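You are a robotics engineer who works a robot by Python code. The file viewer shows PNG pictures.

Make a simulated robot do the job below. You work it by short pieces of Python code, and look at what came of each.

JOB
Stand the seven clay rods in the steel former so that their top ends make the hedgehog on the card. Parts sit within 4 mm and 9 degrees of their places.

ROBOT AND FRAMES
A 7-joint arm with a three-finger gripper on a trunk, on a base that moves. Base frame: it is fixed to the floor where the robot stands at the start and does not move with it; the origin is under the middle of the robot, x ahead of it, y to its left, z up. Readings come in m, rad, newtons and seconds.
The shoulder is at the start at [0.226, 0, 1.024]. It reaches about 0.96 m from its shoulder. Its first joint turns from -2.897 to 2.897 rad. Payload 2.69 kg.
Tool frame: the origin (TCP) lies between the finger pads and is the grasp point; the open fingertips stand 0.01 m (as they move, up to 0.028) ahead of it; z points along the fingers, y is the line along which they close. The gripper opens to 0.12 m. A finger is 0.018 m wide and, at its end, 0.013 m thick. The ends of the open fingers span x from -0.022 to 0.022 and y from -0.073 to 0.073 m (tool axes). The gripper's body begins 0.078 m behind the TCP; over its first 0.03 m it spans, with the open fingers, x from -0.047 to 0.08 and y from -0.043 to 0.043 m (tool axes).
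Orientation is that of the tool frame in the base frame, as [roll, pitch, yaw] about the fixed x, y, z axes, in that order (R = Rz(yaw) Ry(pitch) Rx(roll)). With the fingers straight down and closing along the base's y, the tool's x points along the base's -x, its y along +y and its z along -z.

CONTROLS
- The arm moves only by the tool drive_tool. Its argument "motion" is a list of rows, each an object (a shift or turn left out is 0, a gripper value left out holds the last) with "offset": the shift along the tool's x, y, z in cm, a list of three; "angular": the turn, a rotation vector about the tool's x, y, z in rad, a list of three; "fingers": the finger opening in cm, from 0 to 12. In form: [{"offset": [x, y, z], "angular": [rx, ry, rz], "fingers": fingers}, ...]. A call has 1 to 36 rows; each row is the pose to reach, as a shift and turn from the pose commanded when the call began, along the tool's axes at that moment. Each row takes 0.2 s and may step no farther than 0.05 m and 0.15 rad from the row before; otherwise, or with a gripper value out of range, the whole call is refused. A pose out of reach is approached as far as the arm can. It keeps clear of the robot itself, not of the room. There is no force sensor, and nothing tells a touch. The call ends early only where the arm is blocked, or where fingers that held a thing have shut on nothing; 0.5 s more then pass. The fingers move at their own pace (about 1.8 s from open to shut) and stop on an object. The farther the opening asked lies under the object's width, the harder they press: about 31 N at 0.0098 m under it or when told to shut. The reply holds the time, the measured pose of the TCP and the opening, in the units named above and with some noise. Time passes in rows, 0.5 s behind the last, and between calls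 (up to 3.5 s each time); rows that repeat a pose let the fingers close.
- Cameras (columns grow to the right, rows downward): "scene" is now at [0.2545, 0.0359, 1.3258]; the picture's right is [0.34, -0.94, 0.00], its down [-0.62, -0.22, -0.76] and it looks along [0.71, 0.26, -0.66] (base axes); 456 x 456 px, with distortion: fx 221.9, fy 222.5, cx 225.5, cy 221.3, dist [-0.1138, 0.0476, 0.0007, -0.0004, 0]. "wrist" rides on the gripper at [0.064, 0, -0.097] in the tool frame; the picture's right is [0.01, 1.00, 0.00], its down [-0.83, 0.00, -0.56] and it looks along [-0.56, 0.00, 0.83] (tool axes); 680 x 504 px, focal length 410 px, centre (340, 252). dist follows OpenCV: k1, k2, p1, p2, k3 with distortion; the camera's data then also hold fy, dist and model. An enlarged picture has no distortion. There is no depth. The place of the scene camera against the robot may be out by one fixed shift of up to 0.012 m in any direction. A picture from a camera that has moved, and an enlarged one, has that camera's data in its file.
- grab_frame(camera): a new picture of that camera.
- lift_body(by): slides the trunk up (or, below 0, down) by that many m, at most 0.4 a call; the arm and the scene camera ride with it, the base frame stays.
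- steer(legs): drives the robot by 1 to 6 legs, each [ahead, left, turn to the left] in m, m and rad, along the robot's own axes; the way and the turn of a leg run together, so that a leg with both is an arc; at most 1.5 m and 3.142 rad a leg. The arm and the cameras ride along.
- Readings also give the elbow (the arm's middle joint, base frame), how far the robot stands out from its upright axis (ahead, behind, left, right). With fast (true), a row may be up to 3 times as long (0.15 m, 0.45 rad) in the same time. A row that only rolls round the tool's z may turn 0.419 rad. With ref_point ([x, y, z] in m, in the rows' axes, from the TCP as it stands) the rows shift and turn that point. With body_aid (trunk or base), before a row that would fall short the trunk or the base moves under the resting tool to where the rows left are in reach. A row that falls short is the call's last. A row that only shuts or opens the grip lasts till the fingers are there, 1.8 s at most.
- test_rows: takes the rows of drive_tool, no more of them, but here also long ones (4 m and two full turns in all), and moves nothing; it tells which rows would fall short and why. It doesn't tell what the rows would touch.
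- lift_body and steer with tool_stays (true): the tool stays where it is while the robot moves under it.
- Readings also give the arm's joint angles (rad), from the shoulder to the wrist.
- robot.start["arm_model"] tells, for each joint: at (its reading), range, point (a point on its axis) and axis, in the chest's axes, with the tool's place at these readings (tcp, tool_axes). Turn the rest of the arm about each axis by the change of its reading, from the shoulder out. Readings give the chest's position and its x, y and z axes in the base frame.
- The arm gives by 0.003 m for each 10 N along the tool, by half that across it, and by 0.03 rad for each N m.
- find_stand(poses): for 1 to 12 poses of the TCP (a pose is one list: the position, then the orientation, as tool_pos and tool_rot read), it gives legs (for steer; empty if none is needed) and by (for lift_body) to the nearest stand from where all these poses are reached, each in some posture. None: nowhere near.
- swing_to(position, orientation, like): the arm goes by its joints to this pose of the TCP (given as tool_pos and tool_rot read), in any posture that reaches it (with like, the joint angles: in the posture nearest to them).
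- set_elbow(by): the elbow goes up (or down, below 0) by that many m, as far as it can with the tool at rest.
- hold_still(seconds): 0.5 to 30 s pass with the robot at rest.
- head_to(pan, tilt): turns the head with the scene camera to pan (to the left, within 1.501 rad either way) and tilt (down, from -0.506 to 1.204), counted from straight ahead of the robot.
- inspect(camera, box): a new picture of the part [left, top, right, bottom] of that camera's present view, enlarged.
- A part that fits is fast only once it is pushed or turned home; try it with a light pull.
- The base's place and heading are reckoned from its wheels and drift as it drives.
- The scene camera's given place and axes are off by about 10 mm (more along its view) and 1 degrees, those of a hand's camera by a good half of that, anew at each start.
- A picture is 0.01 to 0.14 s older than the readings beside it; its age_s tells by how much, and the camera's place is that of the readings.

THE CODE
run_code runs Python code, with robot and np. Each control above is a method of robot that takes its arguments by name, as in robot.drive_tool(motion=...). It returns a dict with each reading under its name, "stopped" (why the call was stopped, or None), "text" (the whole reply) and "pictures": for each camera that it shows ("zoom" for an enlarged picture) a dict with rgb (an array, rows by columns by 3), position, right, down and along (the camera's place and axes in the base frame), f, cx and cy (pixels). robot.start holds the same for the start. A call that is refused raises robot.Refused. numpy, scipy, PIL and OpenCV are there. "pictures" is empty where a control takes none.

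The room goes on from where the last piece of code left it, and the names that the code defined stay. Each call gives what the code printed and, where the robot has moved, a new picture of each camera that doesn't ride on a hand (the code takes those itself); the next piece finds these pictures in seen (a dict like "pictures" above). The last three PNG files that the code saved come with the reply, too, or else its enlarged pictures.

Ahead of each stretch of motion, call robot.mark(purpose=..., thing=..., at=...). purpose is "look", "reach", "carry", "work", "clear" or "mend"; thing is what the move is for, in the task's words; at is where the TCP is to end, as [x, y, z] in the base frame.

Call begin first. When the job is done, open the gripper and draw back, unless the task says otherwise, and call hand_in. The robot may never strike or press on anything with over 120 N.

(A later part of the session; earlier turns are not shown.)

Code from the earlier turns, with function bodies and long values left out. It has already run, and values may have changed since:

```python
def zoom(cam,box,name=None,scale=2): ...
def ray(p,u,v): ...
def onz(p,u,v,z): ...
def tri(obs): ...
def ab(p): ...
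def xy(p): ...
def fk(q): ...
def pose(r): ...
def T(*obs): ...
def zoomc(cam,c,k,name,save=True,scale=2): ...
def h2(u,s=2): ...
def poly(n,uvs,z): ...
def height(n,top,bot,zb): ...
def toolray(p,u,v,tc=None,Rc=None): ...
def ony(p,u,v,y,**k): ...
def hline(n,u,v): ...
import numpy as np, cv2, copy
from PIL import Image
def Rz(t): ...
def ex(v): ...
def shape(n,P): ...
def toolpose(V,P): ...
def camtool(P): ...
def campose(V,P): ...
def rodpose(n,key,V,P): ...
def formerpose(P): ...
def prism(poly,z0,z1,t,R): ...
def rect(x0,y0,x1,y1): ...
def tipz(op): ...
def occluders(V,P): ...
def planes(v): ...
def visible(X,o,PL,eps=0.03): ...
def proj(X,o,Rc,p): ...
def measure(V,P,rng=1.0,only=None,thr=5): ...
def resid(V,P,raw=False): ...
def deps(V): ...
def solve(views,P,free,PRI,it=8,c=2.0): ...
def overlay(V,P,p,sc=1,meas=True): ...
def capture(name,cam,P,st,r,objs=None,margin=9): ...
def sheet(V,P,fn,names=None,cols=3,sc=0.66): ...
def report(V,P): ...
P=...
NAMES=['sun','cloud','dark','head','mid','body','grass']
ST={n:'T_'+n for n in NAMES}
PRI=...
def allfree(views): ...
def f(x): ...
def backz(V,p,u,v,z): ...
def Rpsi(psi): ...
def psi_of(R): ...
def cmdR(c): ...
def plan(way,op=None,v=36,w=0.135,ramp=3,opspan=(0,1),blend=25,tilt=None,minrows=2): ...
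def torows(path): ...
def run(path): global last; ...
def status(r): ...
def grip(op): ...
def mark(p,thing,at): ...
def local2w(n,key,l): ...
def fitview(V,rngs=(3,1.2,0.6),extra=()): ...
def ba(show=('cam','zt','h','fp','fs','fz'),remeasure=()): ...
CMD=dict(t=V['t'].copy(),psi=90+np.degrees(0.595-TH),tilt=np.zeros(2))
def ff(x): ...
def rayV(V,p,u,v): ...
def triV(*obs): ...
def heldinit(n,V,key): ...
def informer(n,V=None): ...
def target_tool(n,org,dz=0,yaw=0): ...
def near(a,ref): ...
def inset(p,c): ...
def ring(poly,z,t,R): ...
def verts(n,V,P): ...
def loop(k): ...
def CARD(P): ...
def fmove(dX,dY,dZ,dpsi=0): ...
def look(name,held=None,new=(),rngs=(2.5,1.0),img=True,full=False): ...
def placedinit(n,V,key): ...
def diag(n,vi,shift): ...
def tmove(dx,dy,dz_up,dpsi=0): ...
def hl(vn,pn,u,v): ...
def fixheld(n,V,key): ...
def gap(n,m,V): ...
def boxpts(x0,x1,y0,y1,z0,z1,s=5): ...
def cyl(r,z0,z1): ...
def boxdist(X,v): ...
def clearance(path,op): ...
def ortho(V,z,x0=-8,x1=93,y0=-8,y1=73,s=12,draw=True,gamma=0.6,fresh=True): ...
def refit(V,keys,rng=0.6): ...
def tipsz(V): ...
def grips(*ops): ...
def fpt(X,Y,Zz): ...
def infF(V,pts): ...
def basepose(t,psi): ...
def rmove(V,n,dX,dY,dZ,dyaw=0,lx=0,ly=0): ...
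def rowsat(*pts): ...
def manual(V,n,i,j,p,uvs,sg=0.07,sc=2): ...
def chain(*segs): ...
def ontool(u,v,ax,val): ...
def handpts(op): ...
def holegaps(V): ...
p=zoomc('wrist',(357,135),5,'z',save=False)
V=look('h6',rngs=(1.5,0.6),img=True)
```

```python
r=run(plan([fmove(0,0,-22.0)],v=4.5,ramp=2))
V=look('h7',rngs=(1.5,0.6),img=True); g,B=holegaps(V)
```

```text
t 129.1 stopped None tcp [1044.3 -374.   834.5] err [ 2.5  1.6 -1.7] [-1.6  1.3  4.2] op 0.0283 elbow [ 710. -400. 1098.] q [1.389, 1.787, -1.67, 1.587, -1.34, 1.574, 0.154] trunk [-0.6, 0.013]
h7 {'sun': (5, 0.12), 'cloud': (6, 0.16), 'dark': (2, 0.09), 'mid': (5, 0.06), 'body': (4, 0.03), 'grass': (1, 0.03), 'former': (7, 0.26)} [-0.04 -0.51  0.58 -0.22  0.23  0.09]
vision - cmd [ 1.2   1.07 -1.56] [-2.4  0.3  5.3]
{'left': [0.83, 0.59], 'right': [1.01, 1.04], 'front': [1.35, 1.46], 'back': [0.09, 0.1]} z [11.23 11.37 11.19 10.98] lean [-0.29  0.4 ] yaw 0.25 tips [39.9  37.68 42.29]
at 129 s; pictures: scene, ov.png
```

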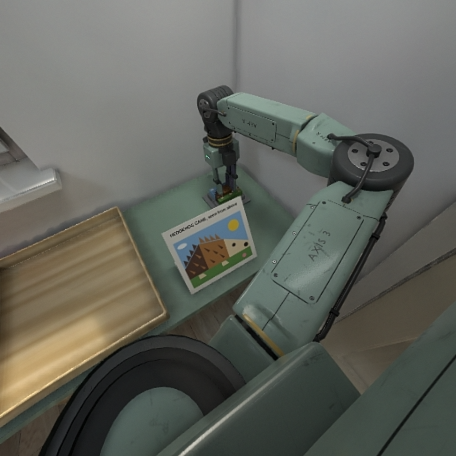

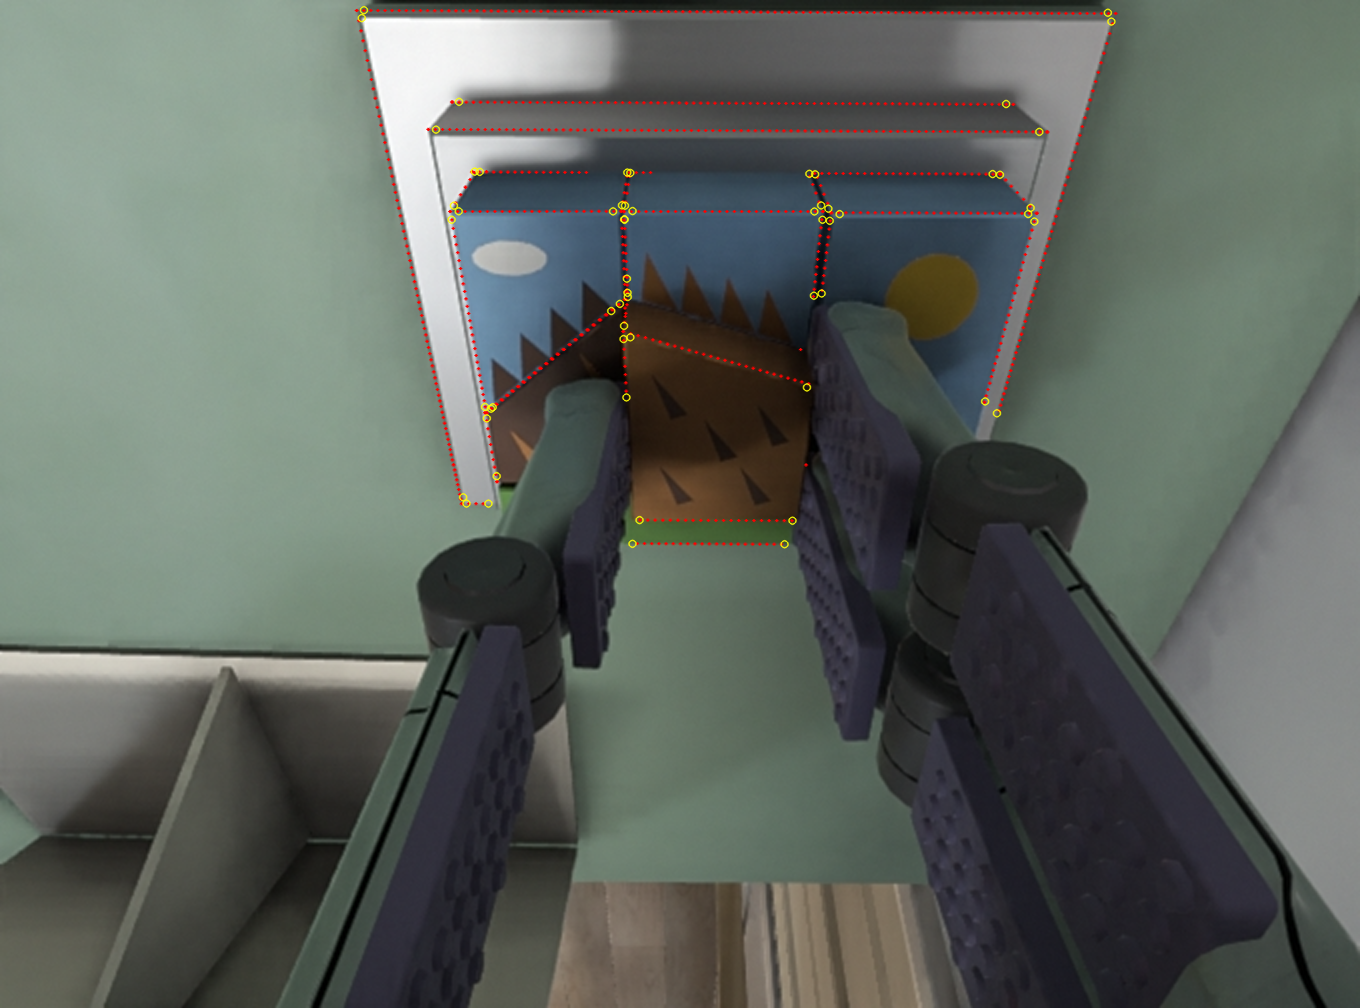

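```python
mark('clear','orange brown rod',CMD['t']+[0,0,90])
placedinit('body',V,'F_body')
pth=rowsat(fmove(0,-0.4,0),fmove(0,-0.4,0),fmove(0,-0.4,0)); pth[1]['op']=27.7; pth[2]['op']=38
r=run(pth)
V=look('h8',new=['F_body'],rngs=(1.5,0.7)); g,B=holegaps(V)
p=zoomc('scene',(224,190),6,'h8s')
```

```text
t 130.0 stopped None tcp [1041.6 -375.   834.1] err [ 0.2  0.7 -2.1] [-1.6  1.3  6.2] op 0.0378 elbow [ 708. -399. 1099.] q [1.393, 1.787, -1.67, 1.59, -1.34, 1.574, 0.154] trunk [-0.6, 0.013]
F_body [1042.12 -375.95  -89.68] [0.08 0.08 0.21]
h8 {'sun': (5, 0.05), 'cloud': (6, 0.07), 'dark': (3, 0.24), 'head': (2, 0.06), 'mid': (5, 0.04), 'body': (4, 0.1), 'grass': (2, 0.01), 'former': (5, 0.33)} [ 0.54  0.1  -0.03  0.11 -0.21  0.05]
vision - cmd [ 0.6   1.02 -1.6 ] [-1.7  0.1  5.8]
{'left': [1.76, 1.72], 'right': [0.09, -0.04], 'front': [1.19, 1.13], 'back': [-0.1, 0.11]} z [0.39 0.39 0.39 0.39] lean [0. 0.] yaw -0.1 tips [39.87 37.64 42.25]
at 130 s; pictures: scene, ov.png, h8s.png
```

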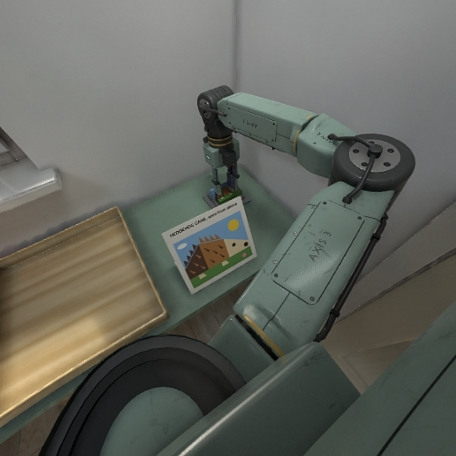

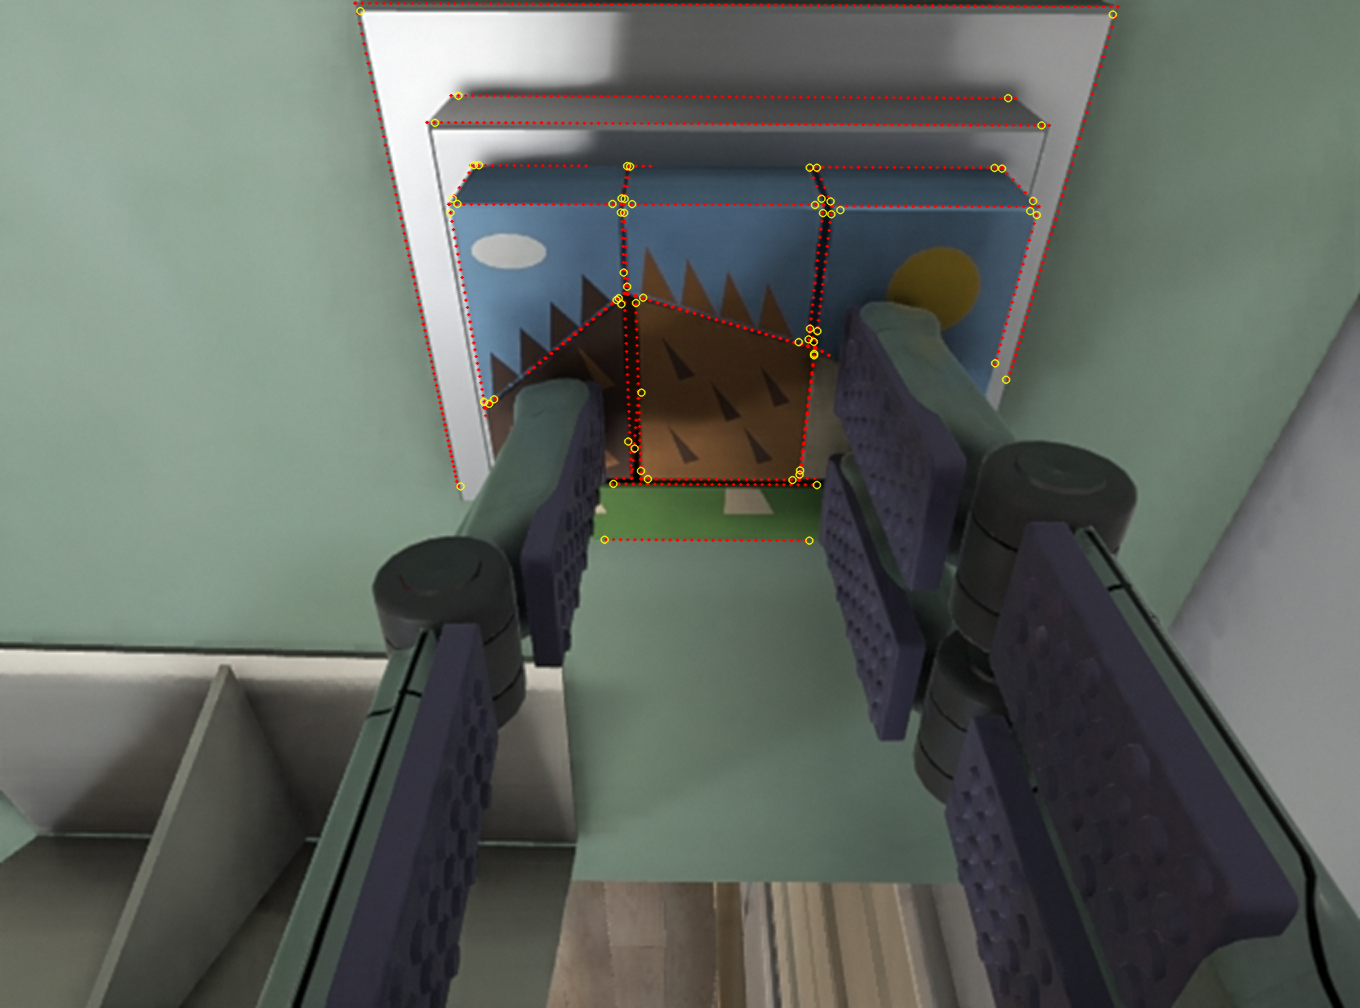

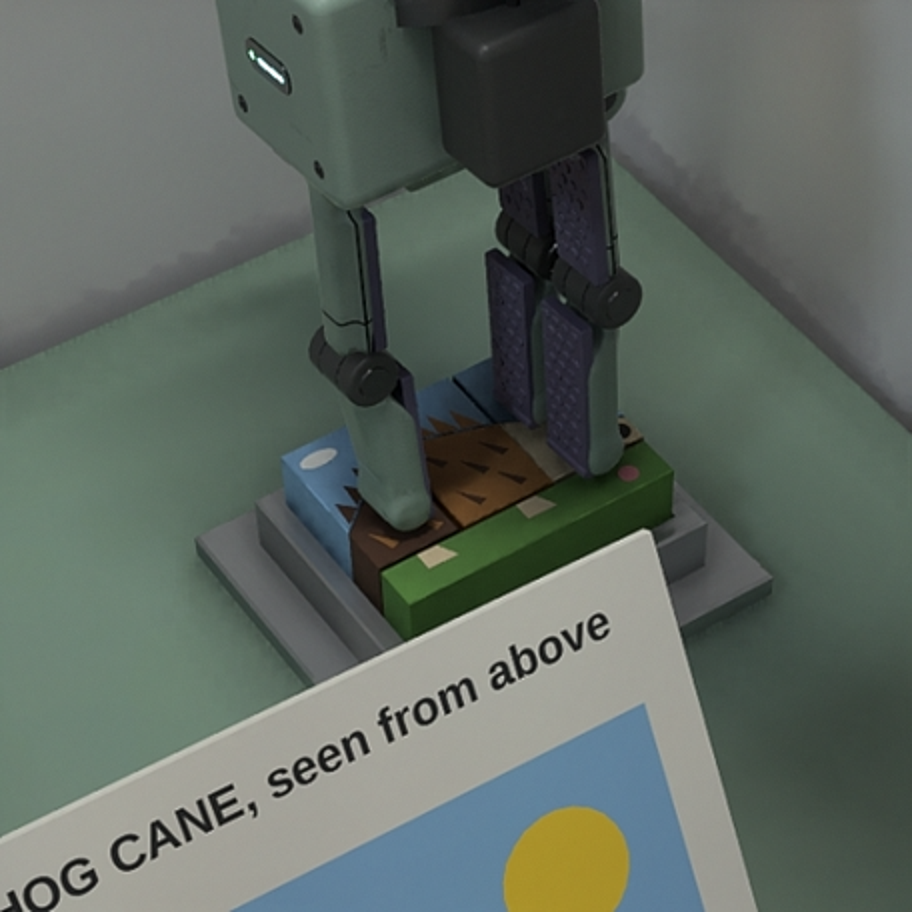

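```python
c=CMD['t']
path=plan([(c[0],c[1],c[2]+40,CMD['psi']),(c[0]-8,c[1],c[2]+135,CMD['psi'])],v=28,ramp=2.5,op=120,opspan=(0.15,1)); print(clearance(path,120))
mark('clear','the finished hedgehog in the former',path[-1]['t'])
r=run(path)
for n in NAMES:
    k='F_end_'+n; P[k]=P[ST[n]].copy(); PRI[k]=(P[k].copy(),np.array([1.5,1.5,3.])); ST[n]=k
V=look('end',rngs=(2,1.0),img=False); refit(V,['F_end_'+n for n in NAMES],0.6)
# places: the card's layout, centred in the former, each rod 0.3 mm inside its cell
Wf,Hf=P['fs'][:2]; ws=[P['S_dark'][0],P['S_body'][0],P['S_head'][0]]; x0=(Wf-sum(ws)-1.2)/2; xs=[x0,x0+ws[0]+.6,x0+ws[0]+ws[1]+1.2]
y0=(Hf-(P['S_grass'][1]+P['S_body'][1]+P['S_mid'][1])-1.2)/2; y1=y0+P['S_grass'][1]+.6
org=dict(grass=((Wf-P['S_grass'][0])/2,y0),dark=(xs[0],y1),body=(xs[1],y1),head=(xs[2],y1),cloud=(xs[0],Hf-y0),mid=(xs[1],Hf-y0),sun=(xs[2],Hf-y0))
for n in NAMES: print(n,'off mm',(informer(n,V)[:4,:2]-shape(n,P)-org[n]).mean(0).round(2),'turn deg',round(P[ST[n]][2]-P['fp'][2],2))
Image.fromarray(ortho(V,35.7,s=9,draw=False,gamma=0.8)).save('final_top.png')
p=zoomc('scene',(224,192),6,'end_s'); p=zoomc('scene',(220,220),2.3,'end_all')
```

```text
{'card': (85.2, 'box', 0), 'back': (65.9, 'cam', 0), 'right': (69.3, 'knuck', 0)}
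t 131.9 stopped None tcp [1036.5 -373.8  971.1] err [ 3.1  1.8 -0.1] [2.6 2.3 4.7] op 0.1199 elbow [ 702. -381. 1160.] q [1.398, 1.946, -1.501, 1.491, -1.189, 1.772, 0.103] trunk [-0.6, 0.013]
end {'sun': (5, 0.27), 'cloud': (3, 0.07), 'dark': (6, 0.12), 'head': (4, 0.08), 'mid': (3, 0.08), 'body': (4, 0.05), 'grass': (4, 0.05), 'former': (3, 0.32)} [ 0.16  0.33 -0.19  0.46  0.1   0.03]
vision - cmd [ 2.15  1.76 -0.98] [2.9 1.4 5.6]
end {'sun': (4, 0.21), 'cloud': (3, 0.02), 'dark': (6, 0.27), 'head': (4, 0.06), 'mid': (3, 0.03), 'body': (4, 0.03), 'grass': (4, 0.01), 'former': (3, 0.13)} [-0.22  0.26 -0.22  0.36  0.33 -0.07]
sun off mm [0.6 0. ] turn deg 0.09
cloud off mm [-0.    0.03] turn deg 0.27
dark off mm [0.08 0.44] turn deg 0.12
head off mm [0.52 0.7 ] turn deg 0.01
mid off mm [-0.04  0.21] turn deg 0.01
body off mm [1.15 0.39] turn deg -0.09
grass off mm [-0.3  -0.18] turn deg 0.1
at 132 s; pictures: scene, final_top.png, end_s.png, end_all.png
```

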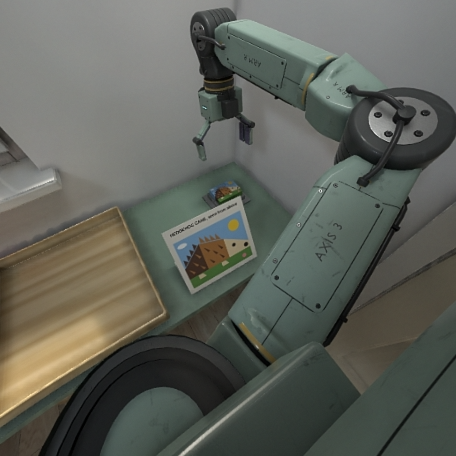

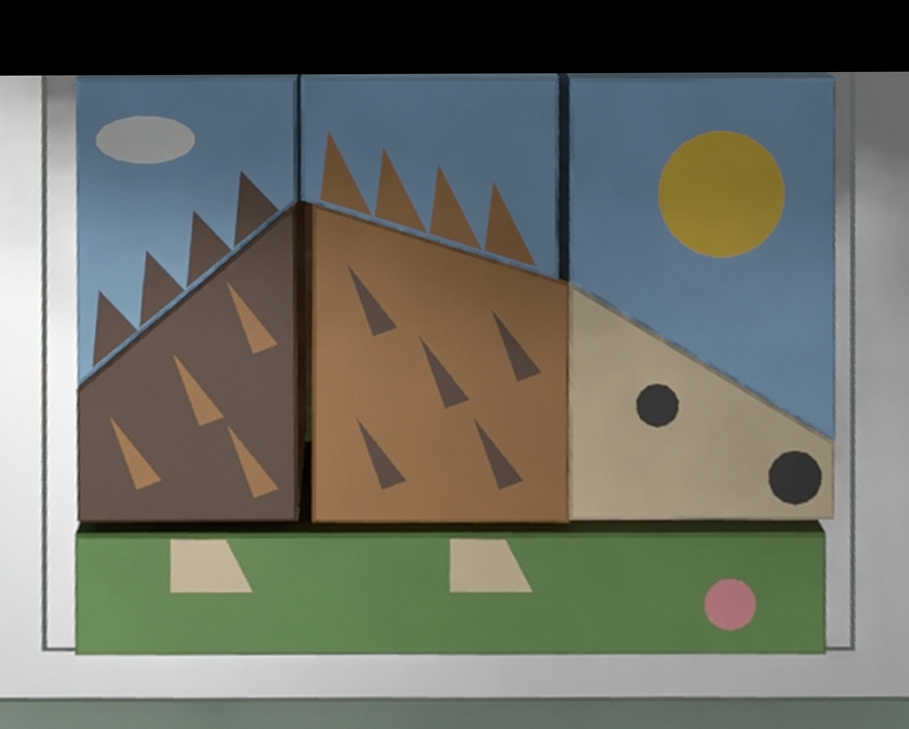

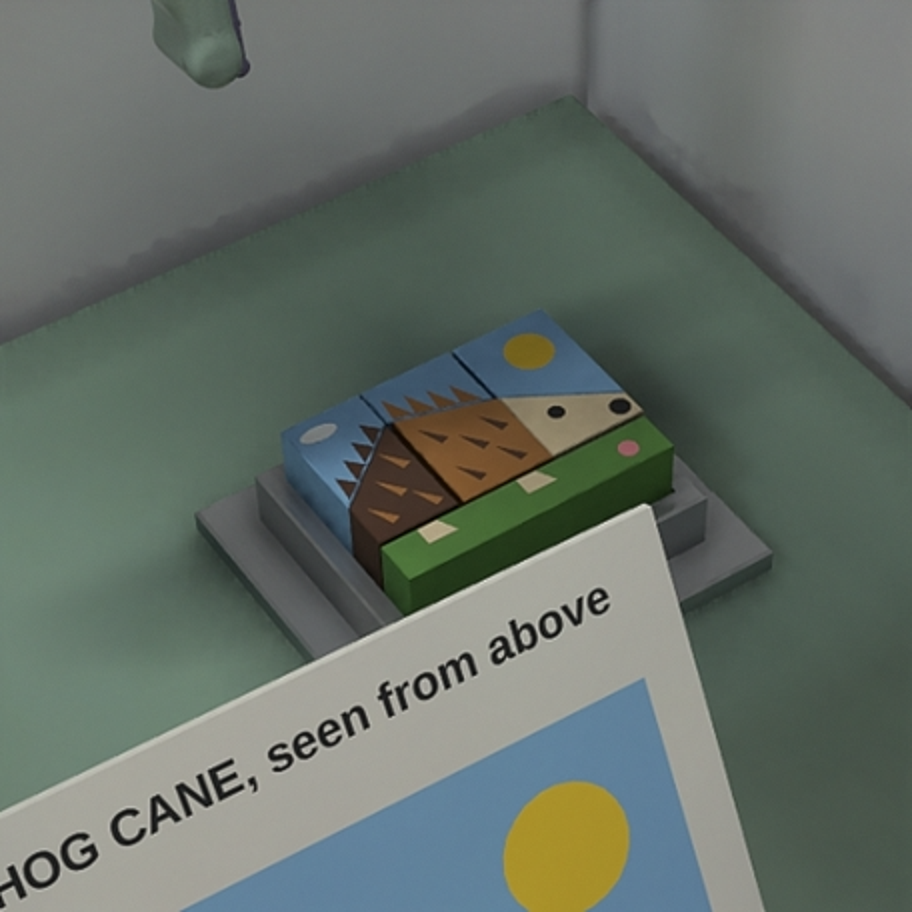

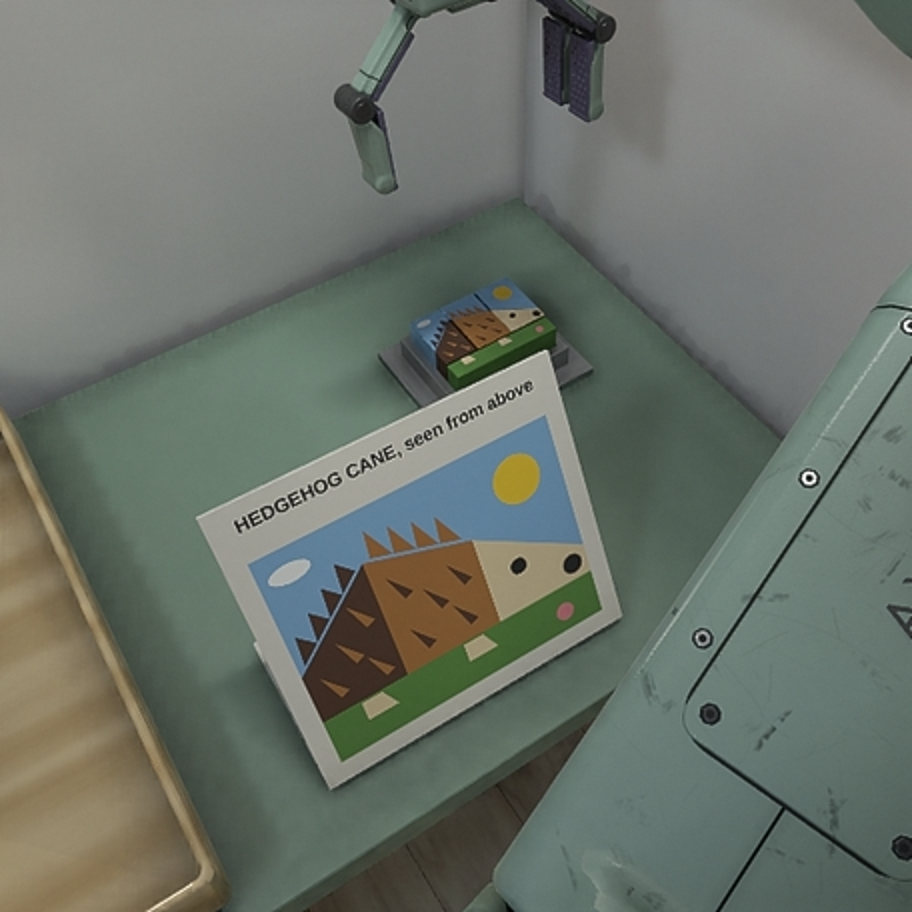

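Request:
hand_in()

```text
Handed in.
```

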